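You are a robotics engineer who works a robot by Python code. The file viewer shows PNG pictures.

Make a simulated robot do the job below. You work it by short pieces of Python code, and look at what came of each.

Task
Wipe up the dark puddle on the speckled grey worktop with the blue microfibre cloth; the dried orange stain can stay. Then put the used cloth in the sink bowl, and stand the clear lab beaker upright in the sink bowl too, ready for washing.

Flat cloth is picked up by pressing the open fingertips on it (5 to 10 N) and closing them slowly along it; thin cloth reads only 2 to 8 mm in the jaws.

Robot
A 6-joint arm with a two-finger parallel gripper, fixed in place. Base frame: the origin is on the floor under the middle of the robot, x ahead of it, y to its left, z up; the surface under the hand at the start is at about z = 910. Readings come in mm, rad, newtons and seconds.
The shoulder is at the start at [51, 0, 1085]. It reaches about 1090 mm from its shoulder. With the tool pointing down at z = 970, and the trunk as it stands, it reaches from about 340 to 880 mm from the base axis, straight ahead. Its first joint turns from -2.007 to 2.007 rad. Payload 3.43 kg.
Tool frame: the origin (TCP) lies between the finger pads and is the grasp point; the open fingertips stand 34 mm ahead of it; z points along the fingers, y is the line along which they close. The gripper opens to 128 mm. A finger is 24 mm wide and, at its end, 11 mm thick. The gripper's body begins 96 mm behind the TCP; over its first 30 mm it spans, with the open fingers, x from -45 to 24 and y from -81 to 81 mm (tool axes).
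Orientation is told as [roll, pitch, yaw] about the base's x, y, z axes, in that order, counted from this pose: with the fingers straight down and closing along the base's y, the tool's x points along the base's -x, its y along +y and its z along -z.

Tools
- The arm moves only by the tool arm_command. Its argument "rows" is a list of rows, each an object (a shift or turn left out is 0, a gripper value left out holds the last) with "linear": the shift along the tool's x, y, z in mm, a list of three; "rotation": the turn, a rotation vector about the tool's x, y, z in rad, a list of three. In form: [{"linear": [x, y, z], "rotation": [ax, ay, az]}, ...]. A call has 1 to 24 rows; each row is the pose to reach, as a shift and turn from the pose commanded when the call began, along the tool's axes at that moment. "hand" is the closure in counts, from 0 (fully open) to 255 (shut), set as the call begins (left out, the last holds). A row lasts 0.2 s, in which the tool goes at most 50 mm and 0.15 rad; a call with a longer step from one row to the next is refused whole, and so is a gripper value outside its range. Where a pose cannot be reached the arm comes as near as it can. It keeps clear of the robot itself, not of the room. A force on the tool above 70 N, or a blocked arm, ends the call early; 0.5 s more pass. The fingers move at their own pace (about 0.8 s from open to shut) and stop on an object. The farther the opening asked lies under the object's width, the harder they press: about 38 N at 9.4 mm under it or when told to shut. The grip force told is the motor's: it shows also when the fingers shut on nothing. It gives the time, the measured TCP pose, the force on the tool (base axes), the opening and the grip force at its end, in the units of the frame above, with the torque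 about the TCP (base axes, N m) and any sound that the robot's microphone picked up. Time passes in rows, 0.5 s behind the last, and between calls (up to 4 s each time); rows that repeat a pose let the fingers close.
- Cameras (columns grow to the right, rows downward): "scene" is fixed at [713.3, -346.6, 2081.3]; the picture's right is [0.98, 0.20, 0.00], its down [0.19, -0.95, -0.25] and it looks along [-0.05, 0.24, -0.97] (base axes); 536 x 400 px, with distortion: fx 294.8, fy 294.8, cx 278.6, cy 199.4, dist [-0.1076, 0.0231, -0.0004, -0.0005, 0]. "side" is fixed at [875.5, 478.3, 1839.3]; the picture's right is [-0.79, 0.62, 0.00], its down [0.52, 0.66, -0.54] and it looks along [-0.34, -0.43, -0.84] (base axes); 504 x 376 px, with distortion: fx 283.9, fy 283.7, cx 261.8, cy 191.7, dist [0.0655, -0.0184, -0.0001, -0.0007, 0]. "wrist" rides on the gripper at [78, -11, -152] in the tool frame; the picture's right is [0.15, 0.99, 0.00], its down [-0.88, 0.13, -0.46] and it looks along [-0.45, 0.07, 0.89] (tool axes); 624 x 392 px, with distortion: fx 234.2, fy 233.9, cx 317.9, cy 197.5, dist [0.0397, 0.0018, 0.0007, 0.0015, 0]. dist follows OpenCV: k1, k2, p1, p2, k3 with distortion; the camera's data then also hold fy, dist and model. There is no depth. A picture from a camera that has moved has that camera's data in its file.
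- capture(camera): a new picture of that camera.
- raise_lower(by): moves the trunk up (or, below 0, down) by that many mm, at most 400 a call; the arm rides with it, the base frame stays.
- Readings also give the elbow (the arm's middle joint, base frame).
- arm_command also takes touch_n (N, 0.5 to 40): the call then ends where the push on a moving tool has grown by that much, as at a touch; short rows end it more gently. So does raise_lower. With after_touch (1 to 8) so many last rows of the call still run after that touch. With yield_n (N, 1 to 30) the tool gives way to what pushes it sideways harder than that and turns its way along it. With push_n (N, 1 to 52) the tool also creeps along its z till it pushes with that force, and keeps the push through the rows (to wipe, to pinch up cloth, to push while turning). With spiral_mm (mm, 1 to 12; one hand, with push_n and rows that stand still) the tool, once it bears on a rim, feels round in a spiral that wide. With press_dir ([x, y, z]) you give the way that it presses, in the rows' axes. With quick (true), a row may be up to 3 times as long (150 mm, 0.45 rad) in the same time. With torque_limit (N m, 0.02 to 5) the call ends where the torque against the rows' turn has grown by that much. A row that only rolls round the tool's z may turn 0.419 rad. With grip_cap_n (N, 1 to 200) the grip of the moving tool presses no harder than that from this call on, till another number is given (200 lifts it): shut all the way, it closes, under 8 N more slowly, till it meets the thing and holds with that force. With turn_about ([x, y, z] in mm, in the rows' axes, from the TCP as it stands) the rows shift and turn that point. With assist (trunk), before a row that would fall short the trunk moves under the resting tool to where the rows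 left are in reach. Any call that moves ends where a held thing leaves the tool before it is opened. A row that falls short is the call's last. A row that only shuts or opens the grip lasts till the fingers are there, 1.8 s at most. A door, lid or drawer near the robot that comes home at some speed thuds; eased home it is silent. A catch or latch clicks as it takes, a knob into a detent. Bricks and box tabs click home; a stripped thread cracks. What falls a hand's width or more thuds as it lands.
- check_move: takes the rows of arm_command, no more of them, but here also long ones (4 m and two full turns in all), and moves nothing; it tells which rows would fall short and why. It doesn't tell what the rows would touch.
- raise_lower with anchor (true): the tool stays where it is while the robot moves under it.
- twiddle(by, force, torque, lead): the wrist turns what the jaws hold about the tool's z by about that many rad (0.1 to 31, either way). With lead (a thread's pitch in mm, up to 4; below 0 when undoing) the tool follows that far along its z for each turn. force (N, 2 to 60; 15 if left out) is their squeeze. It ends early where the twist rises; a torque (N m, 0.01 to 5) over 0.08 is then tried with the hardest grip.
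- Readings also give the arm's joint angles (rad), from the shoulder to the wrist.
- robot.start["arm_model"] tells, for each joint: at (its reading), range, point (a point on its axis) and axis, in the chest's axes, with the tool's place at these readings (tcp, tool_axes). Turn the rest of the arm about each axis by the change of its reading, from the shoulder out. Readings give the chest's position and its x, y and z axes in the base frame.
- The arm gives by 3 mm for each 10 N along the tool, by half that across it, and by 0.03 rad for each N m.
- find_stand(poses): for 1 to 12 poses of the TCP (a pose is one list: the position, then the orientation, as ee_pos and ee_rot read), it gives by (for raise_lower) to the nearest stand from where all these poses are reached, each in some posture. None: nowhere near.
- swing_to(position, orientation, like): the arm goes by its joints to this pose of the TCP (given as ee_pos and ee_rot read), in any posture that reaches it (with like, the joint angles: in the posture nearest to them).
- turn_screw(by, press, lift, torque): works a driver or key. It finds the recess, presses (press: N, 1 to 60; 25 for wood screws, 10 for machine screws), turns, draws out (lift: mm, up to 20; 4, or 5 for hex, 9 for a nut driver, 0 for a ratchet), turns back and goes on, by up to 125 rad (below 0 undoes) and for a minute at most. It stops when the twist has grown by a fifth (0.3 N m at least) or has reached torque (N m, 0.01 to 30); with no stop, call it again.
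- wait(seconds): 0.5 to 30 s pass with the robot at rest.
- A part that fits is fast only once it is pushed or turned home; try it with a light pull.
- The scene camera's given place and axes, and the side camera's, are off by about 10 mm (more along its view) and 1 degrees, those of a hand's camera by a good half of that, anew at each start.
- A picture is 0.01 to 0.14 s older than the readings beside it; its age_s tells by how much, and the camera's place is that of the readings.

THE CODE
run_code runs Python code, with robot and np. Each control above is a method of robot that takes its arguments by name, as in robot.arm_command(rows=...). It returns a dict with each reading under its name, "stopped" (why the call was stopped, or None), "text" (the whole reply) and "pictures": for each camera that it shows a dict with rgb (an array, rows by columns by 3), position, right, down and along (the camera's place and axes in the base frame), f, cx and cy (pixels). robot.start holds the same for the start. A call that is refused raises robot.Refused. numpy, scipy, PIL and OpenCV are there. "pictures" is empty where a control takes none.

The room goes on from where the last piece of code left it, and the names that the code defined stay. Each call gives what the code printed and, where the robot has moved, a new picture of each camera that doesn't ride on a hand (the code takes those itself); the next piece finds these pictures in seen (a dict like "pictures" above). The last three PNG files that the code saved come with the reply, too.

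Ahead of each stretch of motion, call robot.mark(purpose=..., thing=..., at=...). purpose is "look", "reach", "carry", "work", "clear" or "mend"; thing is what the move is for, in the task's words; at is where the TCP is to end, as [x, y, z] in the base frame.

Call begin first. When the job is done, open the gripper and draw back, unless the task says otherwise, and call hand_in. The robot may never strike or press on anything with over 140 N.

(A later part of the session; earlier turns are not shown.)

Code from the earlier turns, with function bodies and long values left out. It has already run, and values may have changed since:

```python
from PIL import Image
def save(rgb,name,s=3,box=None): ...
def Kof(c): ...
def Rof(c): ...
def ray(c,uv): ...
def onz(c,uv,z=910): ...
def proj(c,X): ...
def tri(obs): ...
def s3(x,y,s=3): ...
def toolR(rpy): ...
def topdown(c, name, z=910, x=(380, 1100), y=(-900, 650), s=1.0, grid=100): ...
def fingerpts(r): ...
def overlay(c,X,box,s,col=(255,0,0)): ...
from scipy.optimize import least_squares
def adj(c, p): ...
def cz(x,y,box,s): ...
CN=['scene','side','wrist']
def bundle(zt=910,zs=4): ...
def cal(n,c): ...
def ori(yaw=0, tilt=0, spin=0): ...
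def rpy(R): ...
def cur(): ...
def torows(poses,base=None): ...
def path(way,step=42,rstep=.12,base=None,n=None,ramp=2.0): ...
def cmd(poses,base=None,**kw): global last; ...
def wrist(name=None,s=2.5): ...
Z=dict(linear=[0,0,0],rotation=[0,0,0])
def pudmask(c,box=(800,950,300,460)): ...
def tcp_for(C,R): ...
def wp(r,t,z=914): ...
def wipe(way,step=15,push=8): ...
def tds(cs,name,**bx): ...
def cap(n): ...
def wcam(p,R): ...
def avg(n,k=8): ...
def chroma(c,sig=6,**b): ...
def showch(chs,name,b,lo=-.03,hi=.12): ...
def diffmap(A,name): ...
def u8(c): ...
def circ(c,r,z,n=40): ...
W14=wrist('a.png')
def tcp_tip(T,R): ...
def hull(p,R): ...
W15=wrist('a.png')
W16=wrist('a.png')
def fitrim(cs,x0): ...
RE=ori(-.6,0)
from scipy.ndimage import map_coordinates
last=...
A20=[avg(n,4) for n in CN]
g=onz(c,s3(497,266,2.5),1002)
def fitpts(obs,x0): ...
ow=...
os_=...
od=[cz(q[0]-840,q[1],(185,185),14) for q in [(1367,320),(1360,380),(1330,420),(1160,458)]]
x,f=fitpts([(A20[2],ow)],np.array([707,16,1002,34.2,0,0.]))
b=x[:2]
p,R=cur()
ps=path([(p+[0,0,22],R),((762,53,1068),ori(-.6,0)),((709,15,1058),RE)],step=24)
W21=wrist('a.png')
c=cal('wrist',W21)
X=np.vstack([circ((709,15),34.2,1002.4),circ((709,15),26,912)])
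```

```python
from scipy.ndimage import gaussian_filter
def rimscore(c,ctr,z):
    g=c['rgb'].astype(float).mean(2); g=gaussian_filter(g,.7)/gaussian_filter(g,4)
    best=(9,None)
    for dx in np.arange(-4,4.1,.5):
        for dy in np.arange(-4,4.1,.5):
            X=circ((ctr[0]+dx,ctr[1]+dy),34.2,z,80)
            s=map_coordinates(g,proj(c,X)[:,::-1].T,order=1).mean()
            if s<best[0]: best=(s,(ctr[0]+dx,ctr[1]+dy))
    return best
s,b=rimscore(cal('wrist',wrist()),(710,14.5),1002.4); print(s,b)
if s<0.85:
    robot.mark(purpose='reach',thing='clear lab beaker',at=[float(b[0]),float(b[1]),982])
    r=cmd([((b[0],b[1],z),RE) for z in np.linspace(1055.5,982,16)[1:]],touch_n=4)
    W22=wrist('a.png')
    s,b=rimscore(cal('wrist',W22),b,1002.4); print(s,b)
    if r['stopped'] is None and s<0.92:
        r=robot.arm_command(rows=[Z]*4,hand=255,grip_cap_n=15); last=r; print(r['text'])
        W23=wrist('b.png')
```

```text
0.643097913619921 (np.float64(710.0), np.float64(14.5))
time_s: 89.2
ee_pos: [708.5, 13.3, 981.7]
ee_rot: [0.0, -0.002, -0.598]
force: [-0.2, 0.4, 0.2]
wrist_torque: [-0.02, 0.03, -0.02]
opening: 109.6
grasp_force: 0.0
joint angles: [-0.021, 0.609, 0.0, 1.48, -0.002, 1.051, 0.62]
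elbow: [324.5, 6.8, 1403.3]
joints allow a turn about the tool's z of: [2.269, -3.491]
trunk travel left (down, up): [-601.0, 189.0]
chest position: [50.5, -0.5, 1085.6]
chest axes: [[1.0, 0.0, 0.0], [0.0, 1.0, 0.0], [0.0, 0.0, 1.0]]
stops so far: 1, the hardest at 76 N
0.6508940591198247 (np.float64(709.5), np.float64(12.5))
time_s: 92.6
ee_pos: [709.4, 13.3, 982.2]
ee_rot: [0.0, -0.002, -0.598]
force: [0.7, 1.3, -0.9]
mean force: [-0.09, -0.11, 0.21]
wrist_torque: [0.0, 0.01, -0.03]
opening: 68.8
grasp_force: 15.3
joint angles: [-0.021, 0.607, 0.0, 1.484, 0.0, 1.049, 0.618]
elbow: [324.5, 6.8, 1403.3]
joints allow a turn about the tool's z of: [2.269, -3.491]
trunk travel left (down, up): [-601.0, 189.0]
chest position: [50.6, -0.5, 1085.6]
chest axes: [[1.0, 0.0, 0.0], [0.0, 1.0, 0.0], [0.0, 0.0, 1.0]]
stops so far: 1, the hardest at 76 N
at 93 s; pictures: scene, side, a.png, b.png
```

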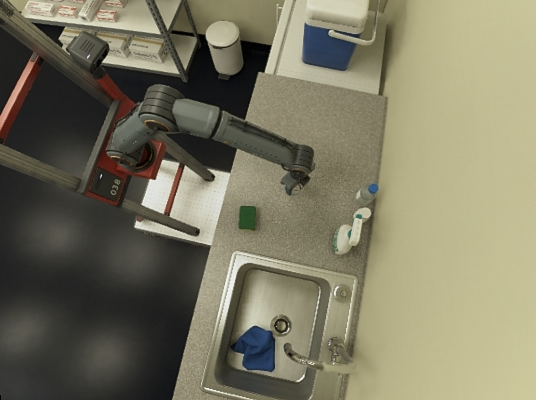

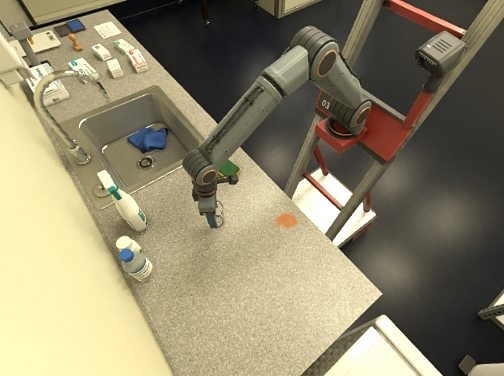

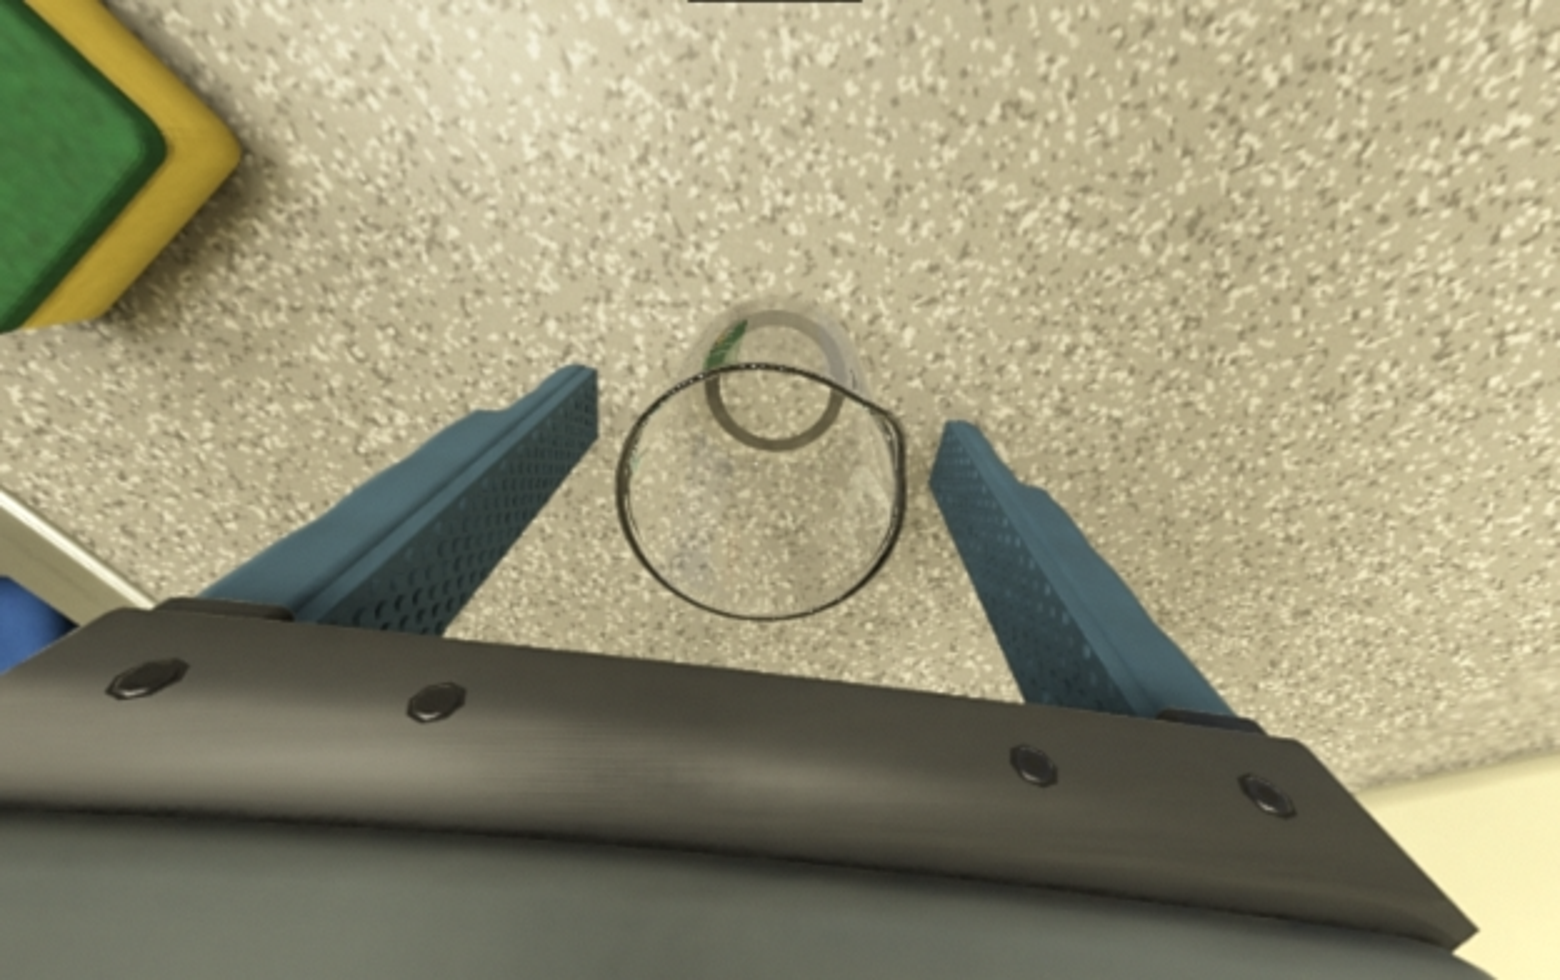

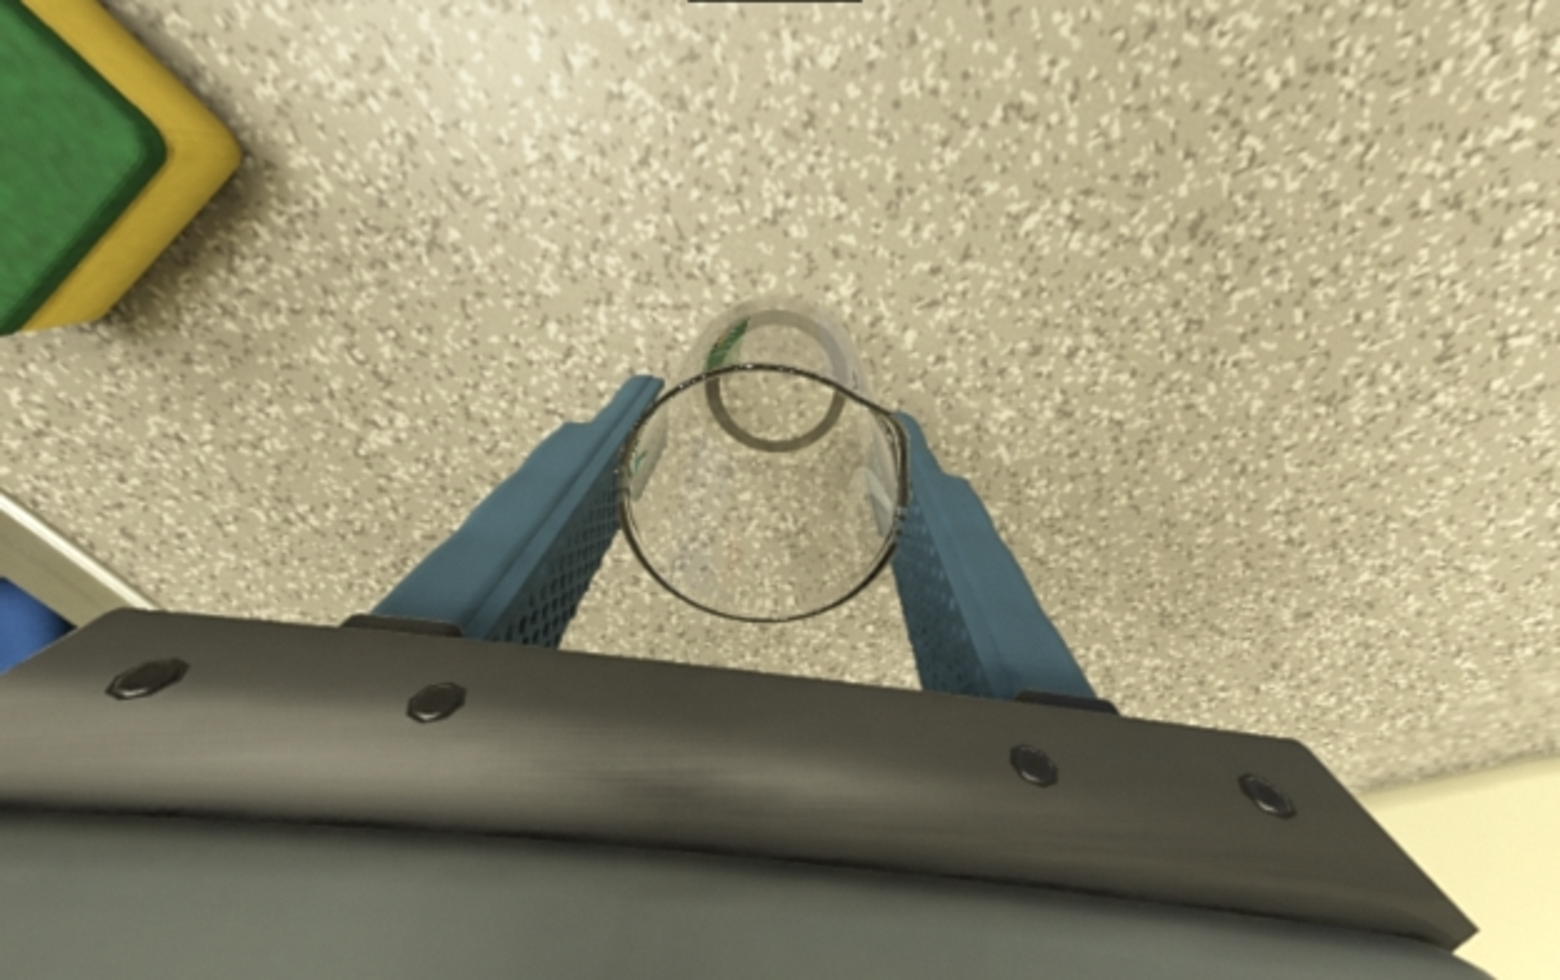

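```python
print('drain',tri([(cal('wrist',W15),s3(1148,288,2.5)),(cal('wrist',W16),s3(828,409,2.5)),(cal('wrist',W14),s3(358,302,2.5))]))
robot.mark(purpose='carry',thing='clear lab beaker',at=[685,-437,807])
ps=path([((708,5,1025),RE),((703,-70,1050),RE),((690,-340,1045),RE),((685,-428,985),RE),((685,-437,900),RE),((685,-437,835),RE)],step=36)
print(len(ps))
ck=robot.check_move(rows=torows(ps))['text']; print(ck)
if 'every row is in reach' in ck:
    r=cmd(ps)
    W24=wrist('a.png')
    save(cap('scene')['rgb'],'b.png',5,(180,230,380,400))
```

```text
drain (array([ 771., -548.,  738.]), [1.8, 0.6, 2.3])
21
every row is in reach
time_s: 97.4
ee_pos: [684.3, -435.8, 833.2]
ee_rot: [0.0, 0.003, -0.604]
force: [0.4, -0.7, -0.8]
wrist_torque: [0.01, 0.03, -0.01]
opening: 68.8
grasp_force: 14.8
joint angles: [0.602, 1.049, 0.0, 1.04, -0.002, 1.054, 0.003]
elbow: [370.2, -217.9, 1259.0]
joints allow a turn about the tool's z of: [2.967, -2.967]
trunk travel left (down, up): [-601.0, 189.0]
chest position: [50.6, -0.7, 1085.6]
chest axes: [[1.0, 0.0, -0.0001], [0.0, 1.0, 0.0002], [0.0001, -0.0002, 1.0]]
stops so far: 1, the hardest at 76 N
at 97 s; pictures: scene, side, a.png, b.png
```

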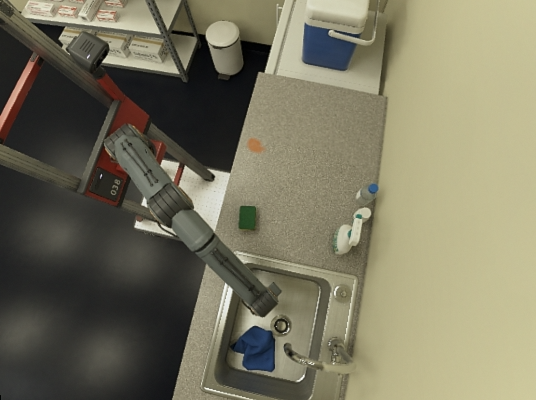

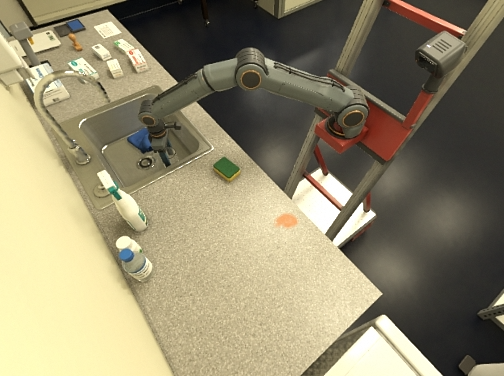

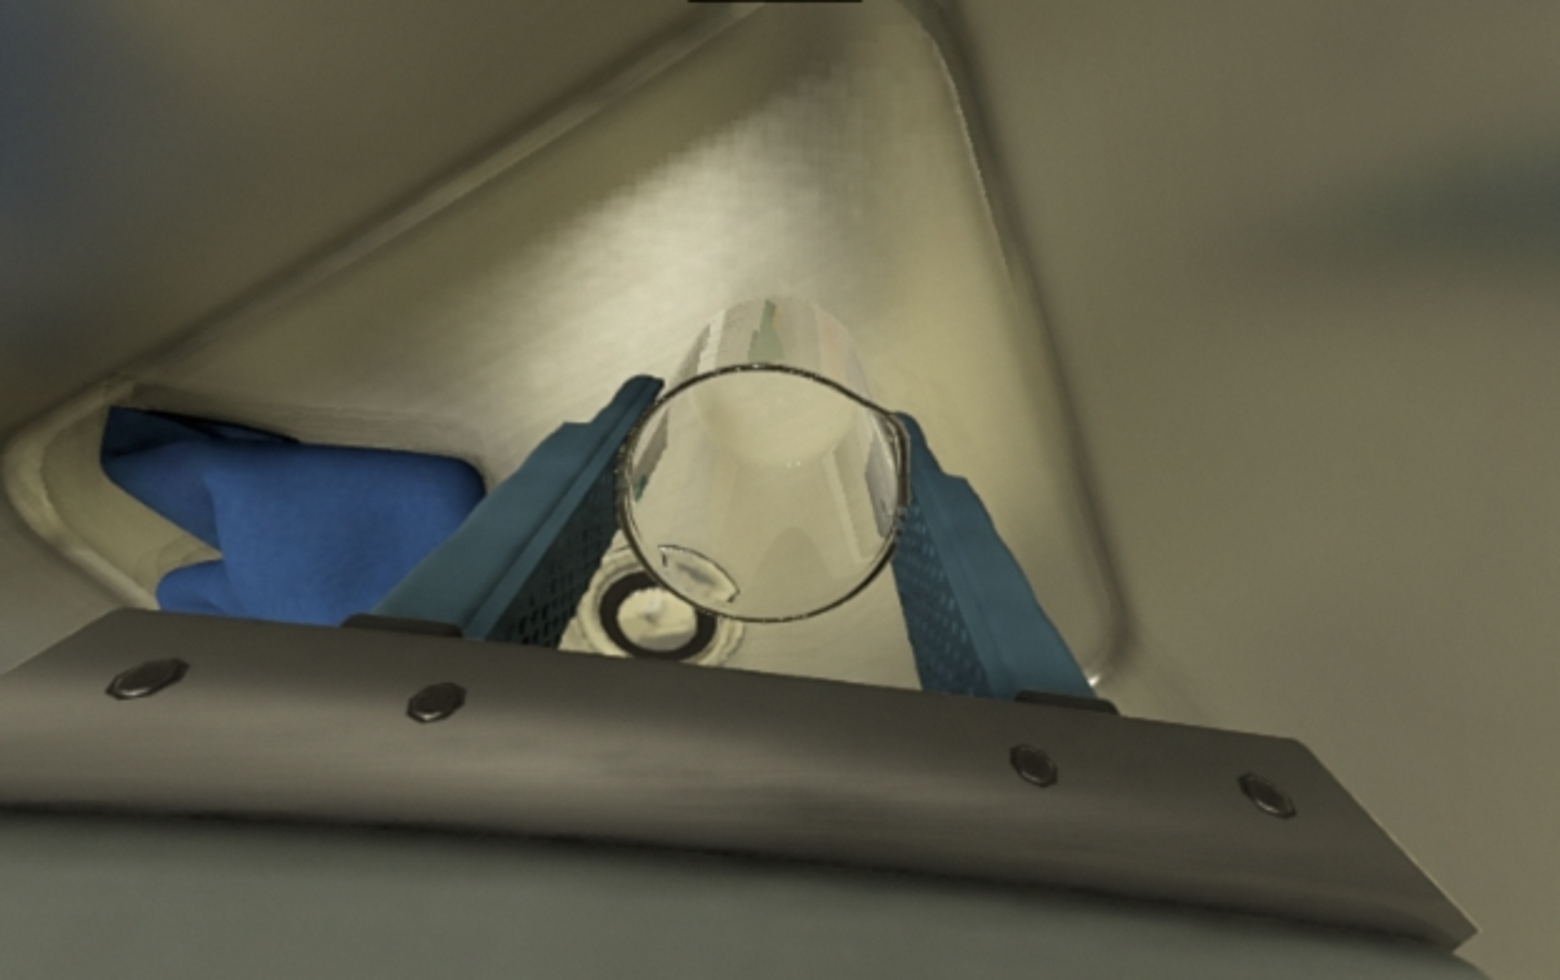

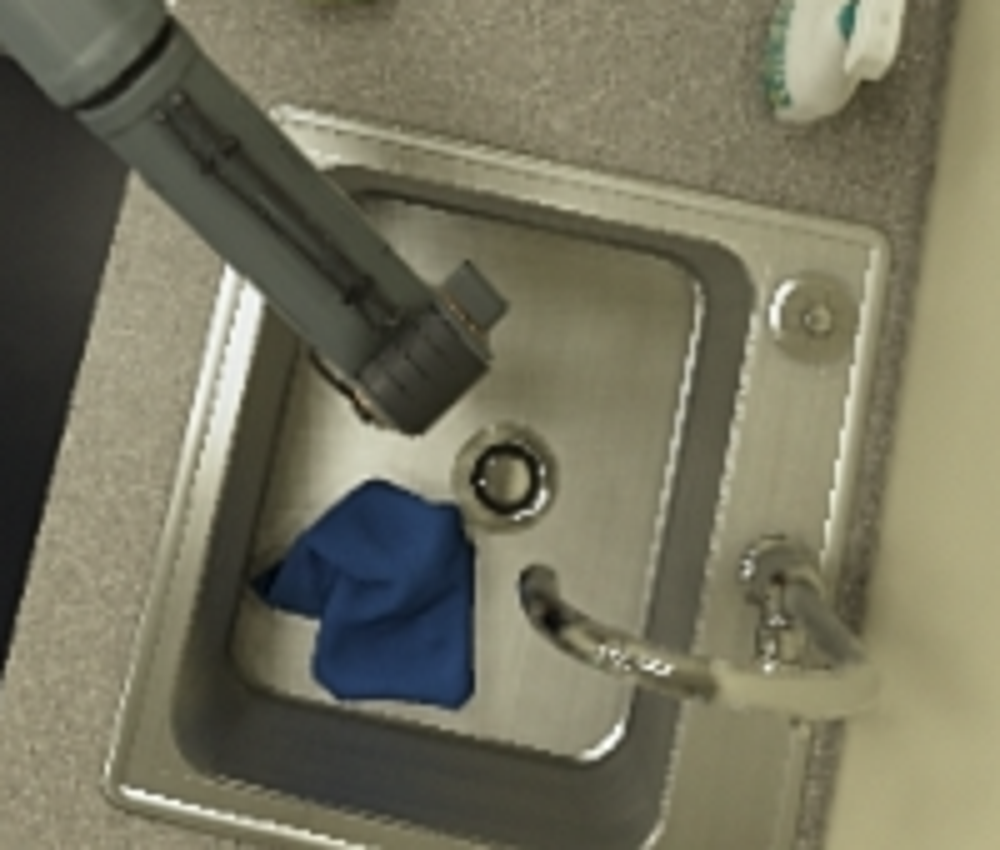

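```python
robot.mark(purpose='carry',thing='clear lab beaker',at=[685,-437,809])
p,R=cur()
r=cmd([((p[0],p[1],p[2]-2.5*i),RE) for i in range(1,16)],touch_n=3)
W25=wrist('a.png')
```

```text
time_s: 100.3
ee_pos: [685.2, -436.2, 811.6]
ee_rot: [0.0, 0.002, -0.597]
force: [-0.2, 0.4, 0.8]
wrist_torque: [-0.03, -0.04, 0.0]
opening: 68.8
grasp_force: 14.7
joint angles: [0.604, 1.08, 0.0, 1.038, 0.0, 1.025, -0.007]
elbow: [371.0, -223.8, 1246.3]
joints allow a turn about the tool's z of: [2.967, -2.967]
trunk travel left (down, up): [-600.0, 190.0]
chest position: [50.5, -0.6, 1085.6]
chest axes: [[1.0, 0.0, 0.0], [0.0, 1.0, 0.0001], [0.0, -0.0001, 1.0]]
stops so far: 1, the hardest at 76 N
stopped in row 12: the force on the tool changed by as much as was asked; the commanded pose now lies on the row's line, as far along as the tool got
at 100 s; pictures: scene, side, a.png
```

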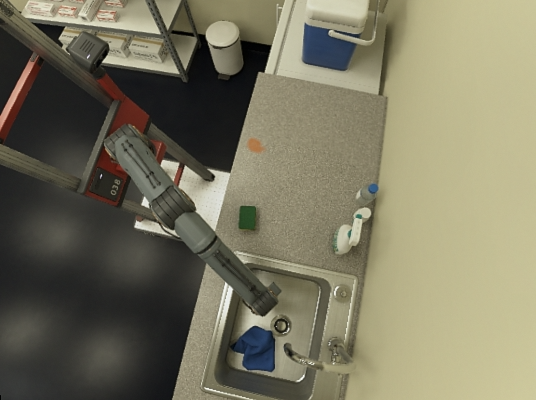

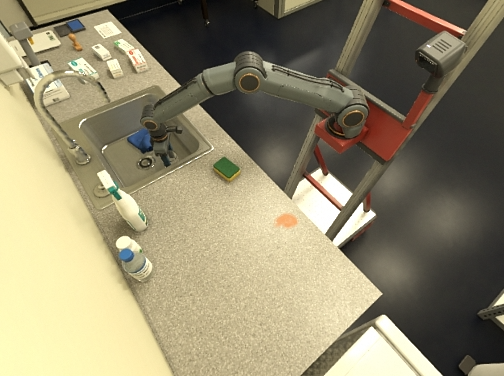

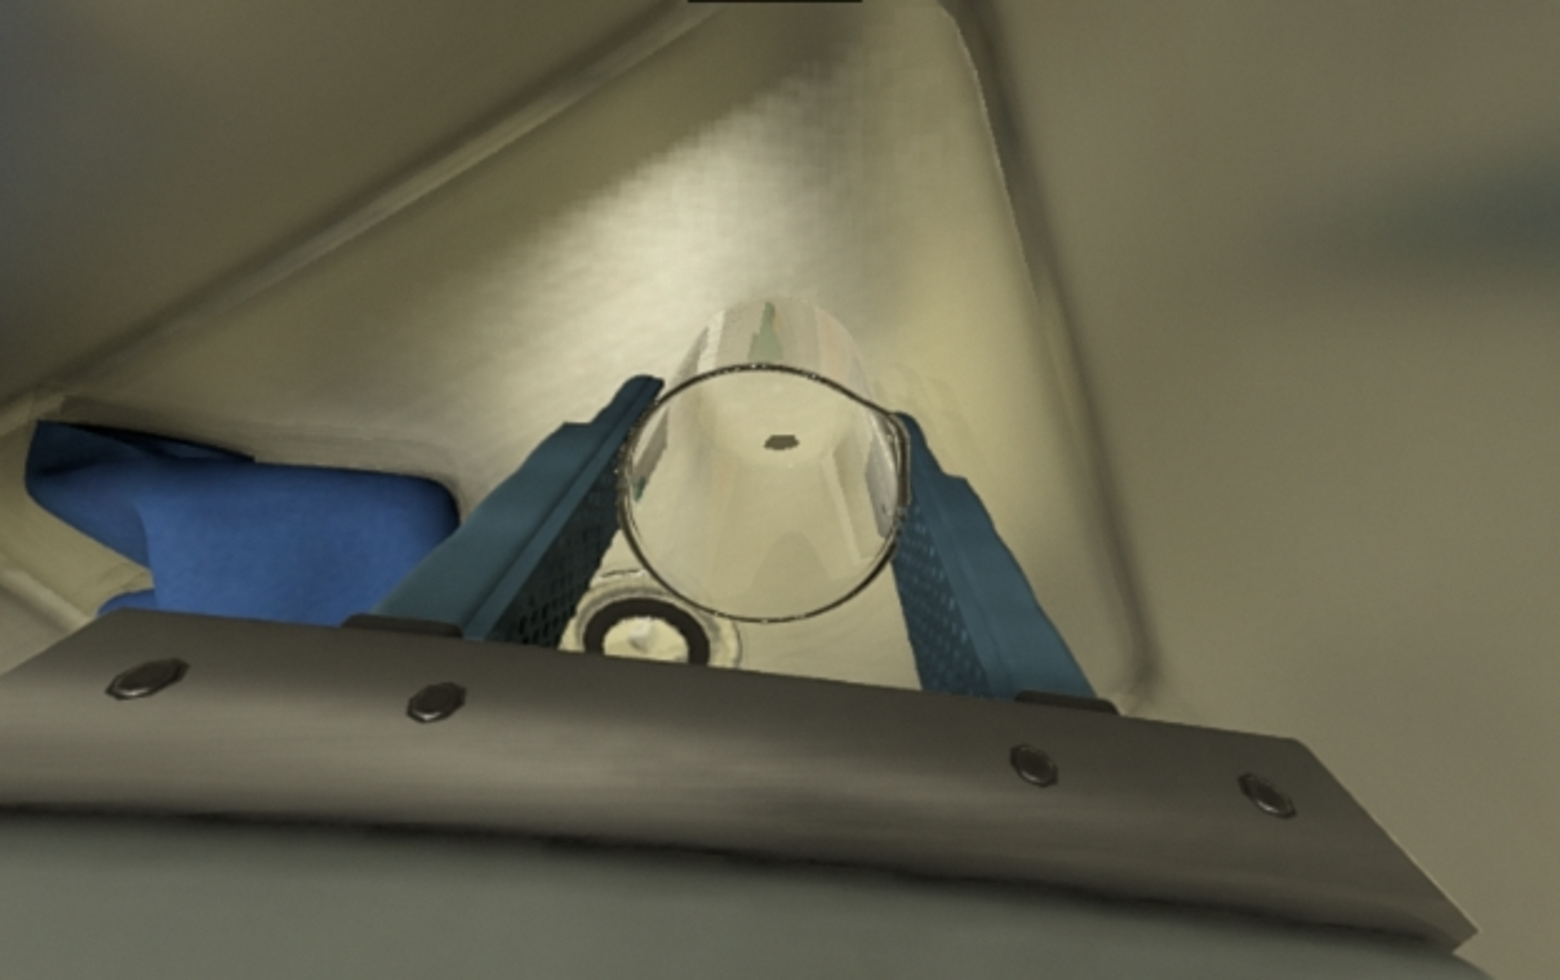

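```python
p,R=cur()
pF=np.array([590,-340,1090.])
robot.mark(purpose='clear',thing='clear lab beaker',at=[float(v) for v in pF])
r=robot.arm_command(rows=[Z]*2,hand=30); last=r; print(r['text'])
if r['opening']>100:
    p,R=cur()
    r=cmd(path([(p+[0,0,90],RE),((670,-422,990),RE),(pF,RE)],step=36))
W26=wrist('a.png')
A26=[avg(n,6) for n in CN]
save(u8(A26[0])['rgb'],'b.png',3)
save(u8(A26[1])['rgb'],'c.png',3)
```

```text
time_s: 101.7
ee_pos: [683.1, -437.0, 811.3]
ee_rot: [0.0, 0.001, -0.597]
force: [-0.4, -0.1, -0.5]
mean force: [-0.31, -0.18, 0.26]
wrist_torque: [-0.02, 0.0, 0.0]
opening: 112.6
grasp_force: 0.0
joint angles: [0.602, 1.077, 0.0, 1.045, 0.0, 1.019, -0.005]
elbow: [372.9, -222.0, 1245.5]
joints allow a turn about the tool's z of: [2.967, -2.967]
trunk travel left (down, up): [-600.0, 190.0]
chest position: [50.6, -0.6, 1085.6]
chest axes: [[1.0, 0.0, 0.0], [0.0, 1.0, 0.0001], [0.0, -0.0001, 1.0]]
stops so far: 1, the hardest at 76 N
time_s: 104.7
ee_pos: [589.3, -339.5, 1089.9]
ee_rot: [0.0, 0.001, -0.597]
force: [-0.4, -0.6, 0.5]
wrist_torque: [-0.01, 0.01, 0.0]
opening: 112.6
grasp_force: 0.1
joint angles: [0.562, 0.471, 0.0, 1.435, 0.0, 1.236, 0.037]
elbow: [243.1, -121.5, 1440.3]
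joints allow a turn about the tool's z of: [2.967, -2.967]
trunk travel left (down, up): [-600.0, 190.0]
chest position: [50.5, -0.5, 1085.6]
chest axes: [[1.0, 0.0, 0.0], [0.0, 1.0, 0.0], [0.0, 0.0, 1.0]]
stops so far: 1, the hardest at 76 N
at 105 s; pictures: scene, side, a.png, b.png, c.png
```

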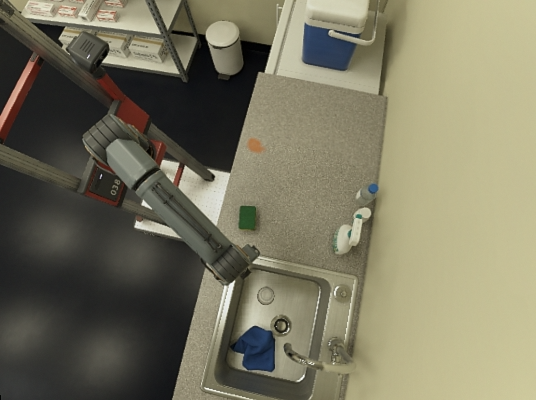

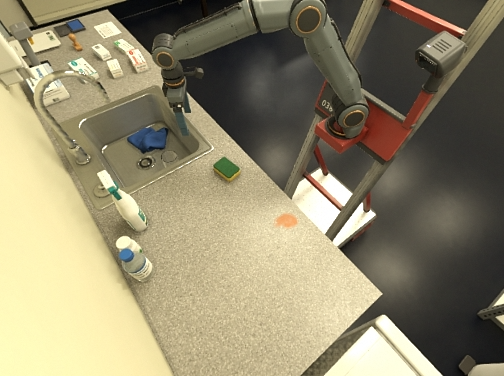

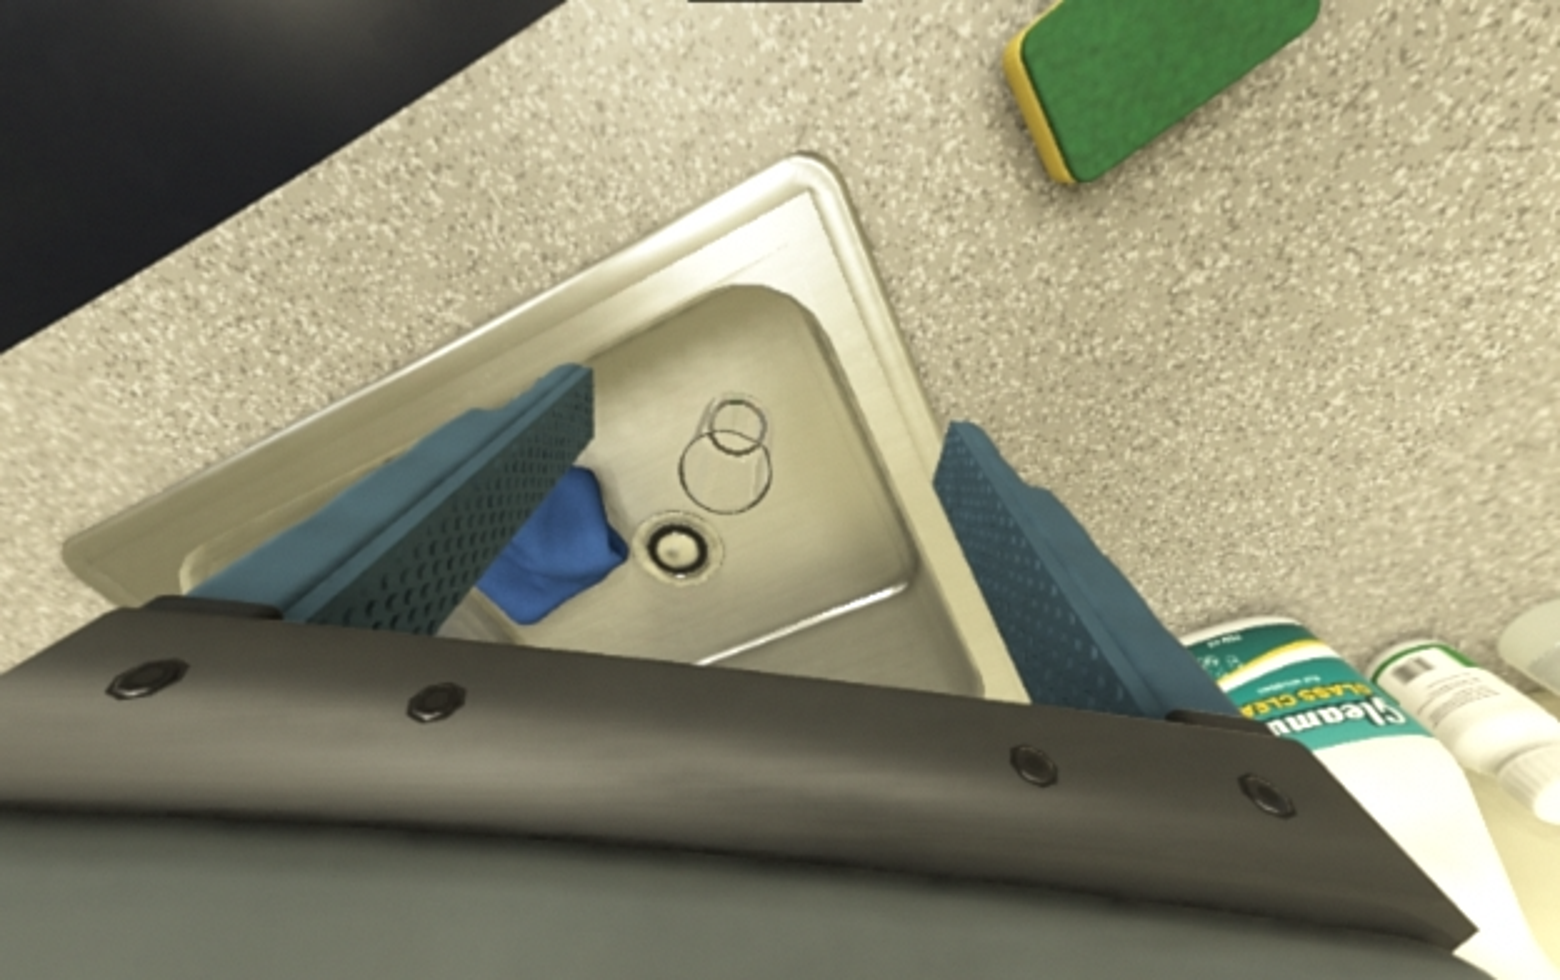

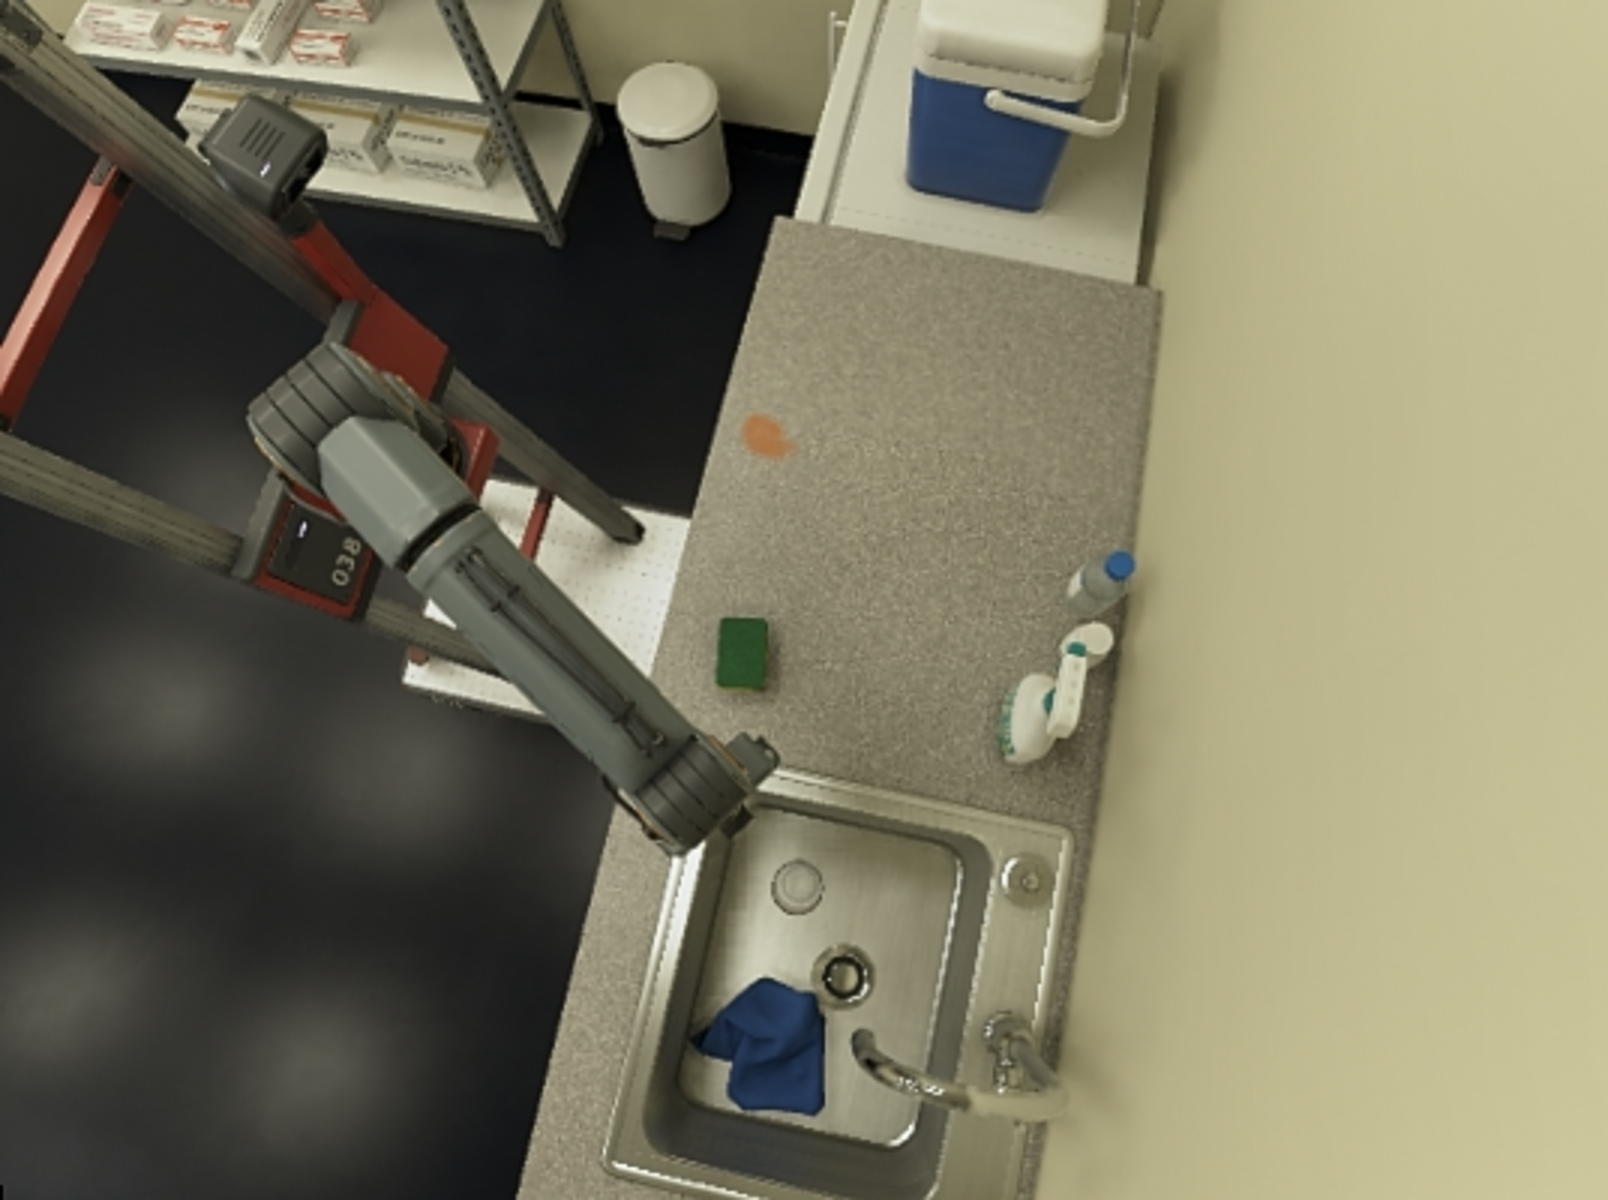

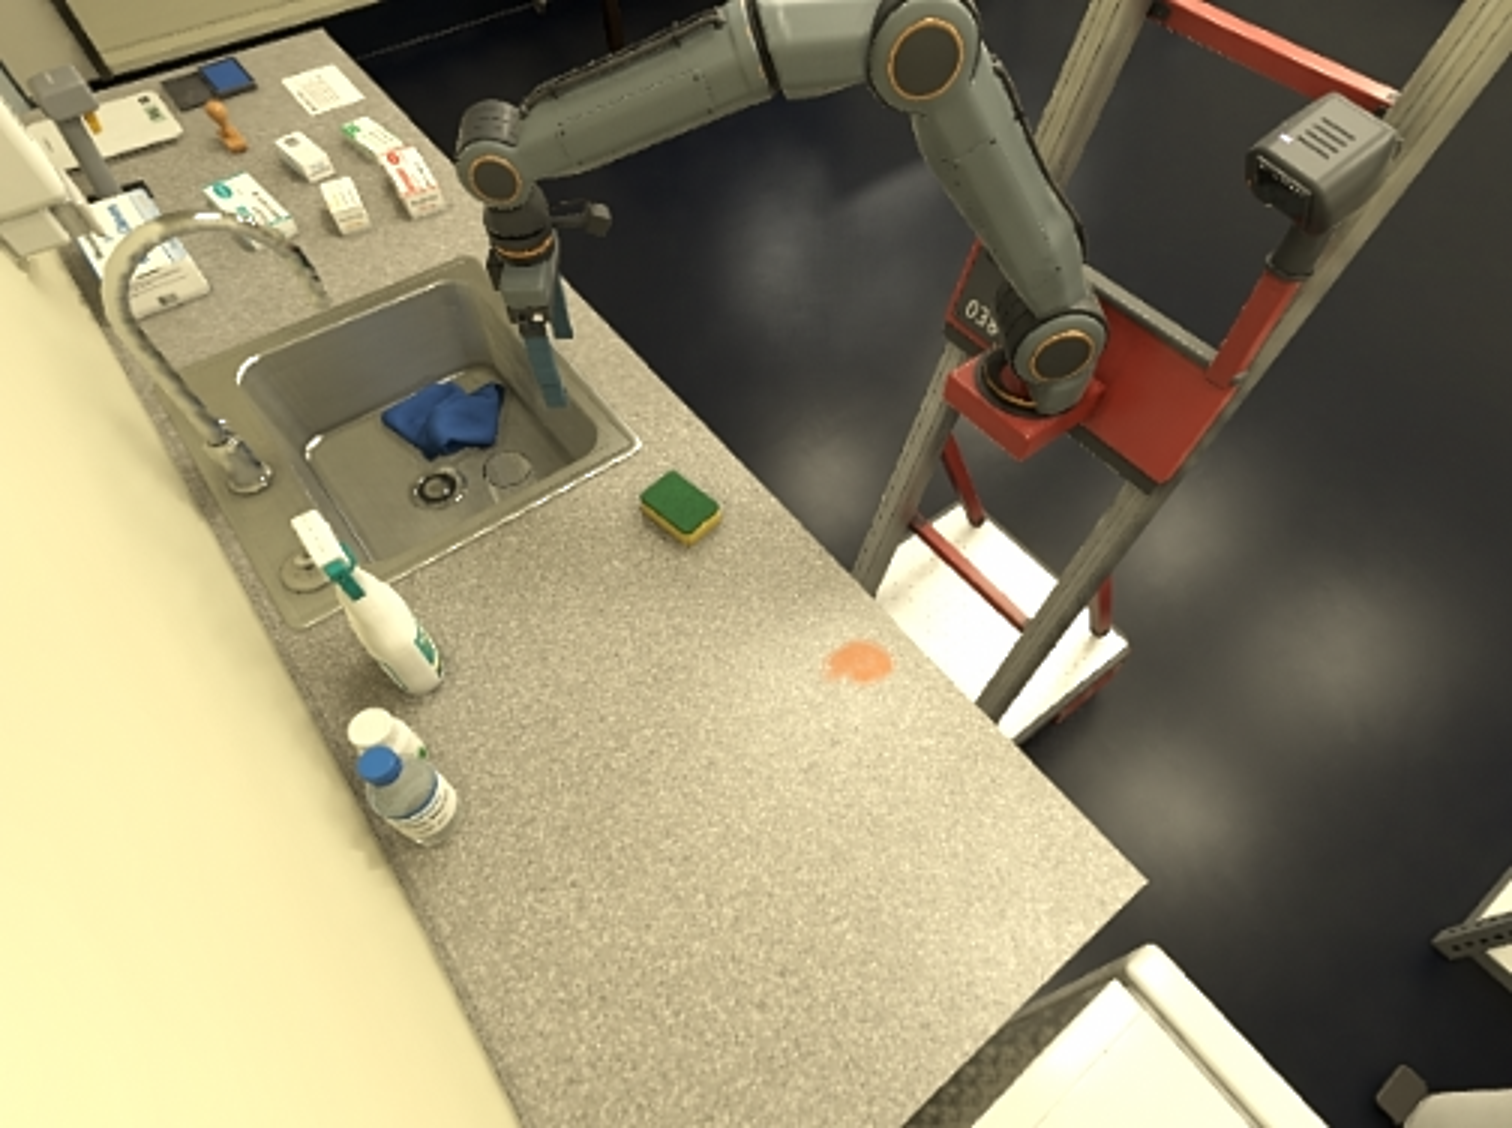

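```python
diffmap(A26,'a.png')
c=cal('wrist',wrist())
print('base',onz(c,s3(738,426,2.5),741.5),'rim',rimscore(c,(685,-437),832))
X=np.vstack([circ((685,-437),34.2,832),circ((685,-437),25,741.5)])
Image.fromarray(np.hstack([overlay(c,X,(255,145,325,215),10),overlay(c,X[:1],(255,145,325,215),10)])).save('b.png')
```

```text
ref -0.009319529 integral 26.731533 max 0.02035138 orig 5154.879
ref -0.0075032115 integral 9.107203 max 0.016673207 orig 5426.2207
base [ 680.7 -429.9  741.5] rim (np.float64(0.8103150755084874), (np.float64(682.5), np.float64(-433.0)))
at 105 s; pictures: a.png, b.png
```

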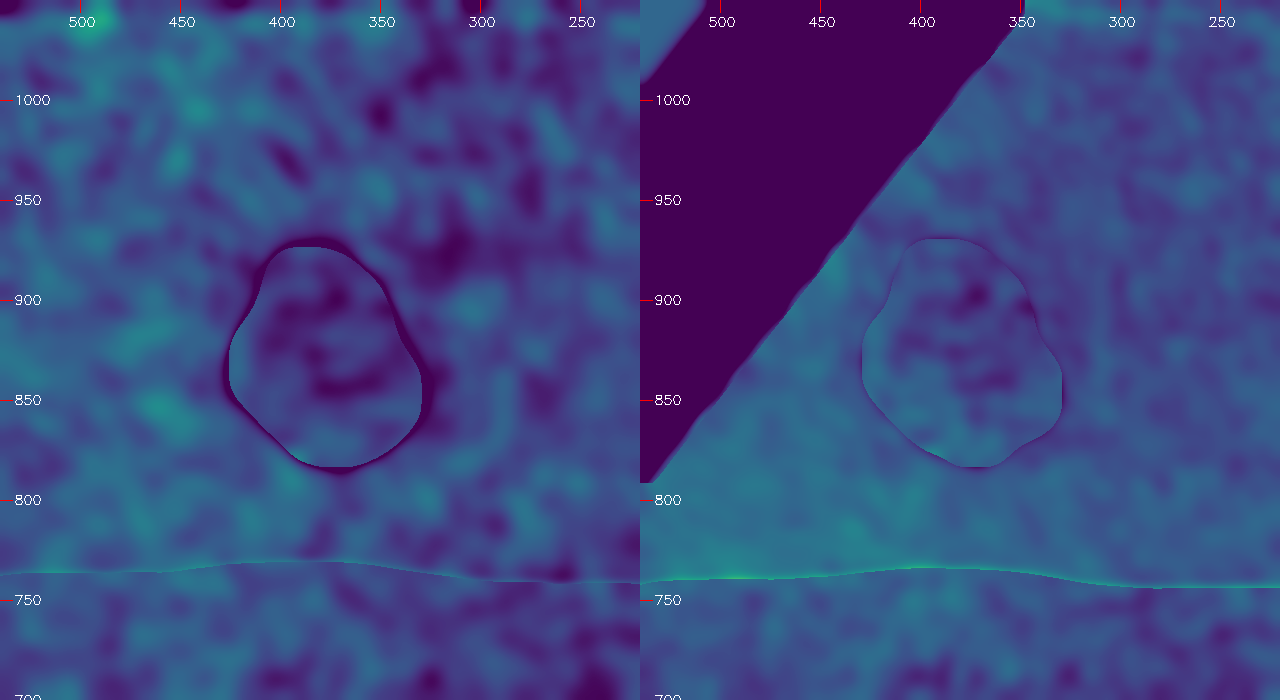

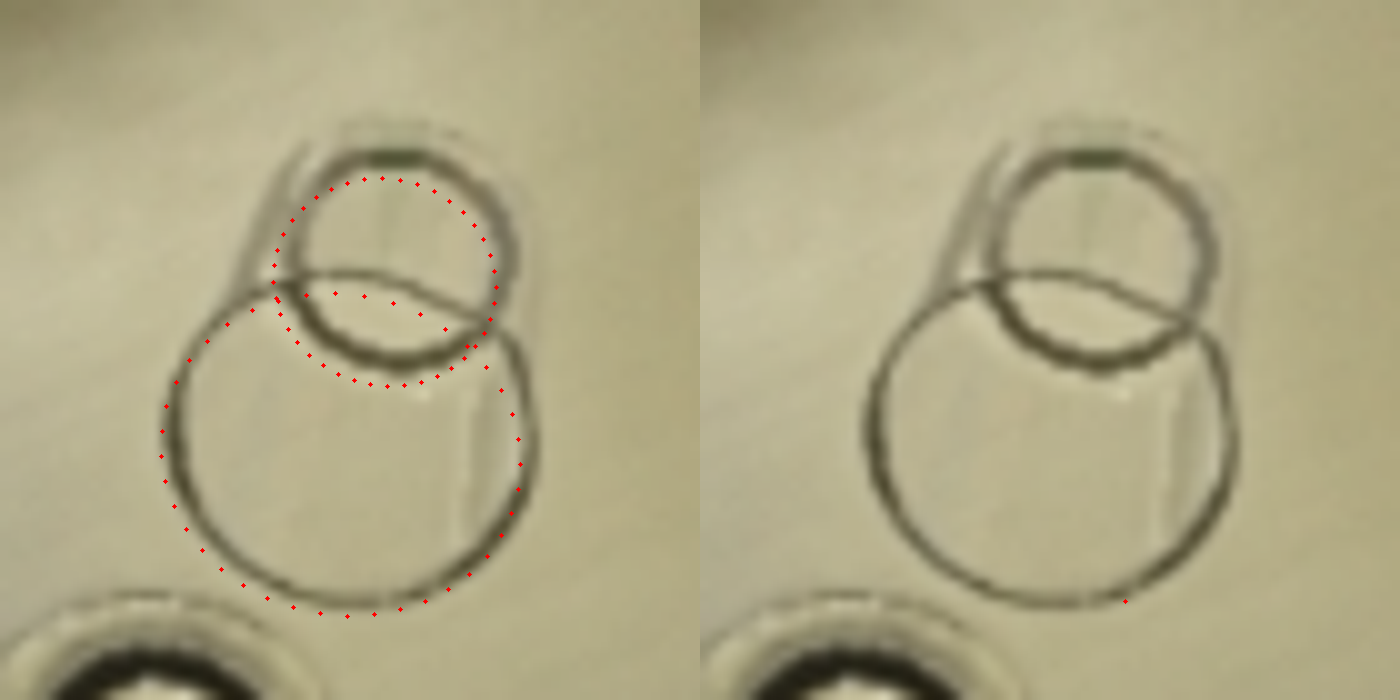

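Request:
hand_in()

```text
Handed in.
```

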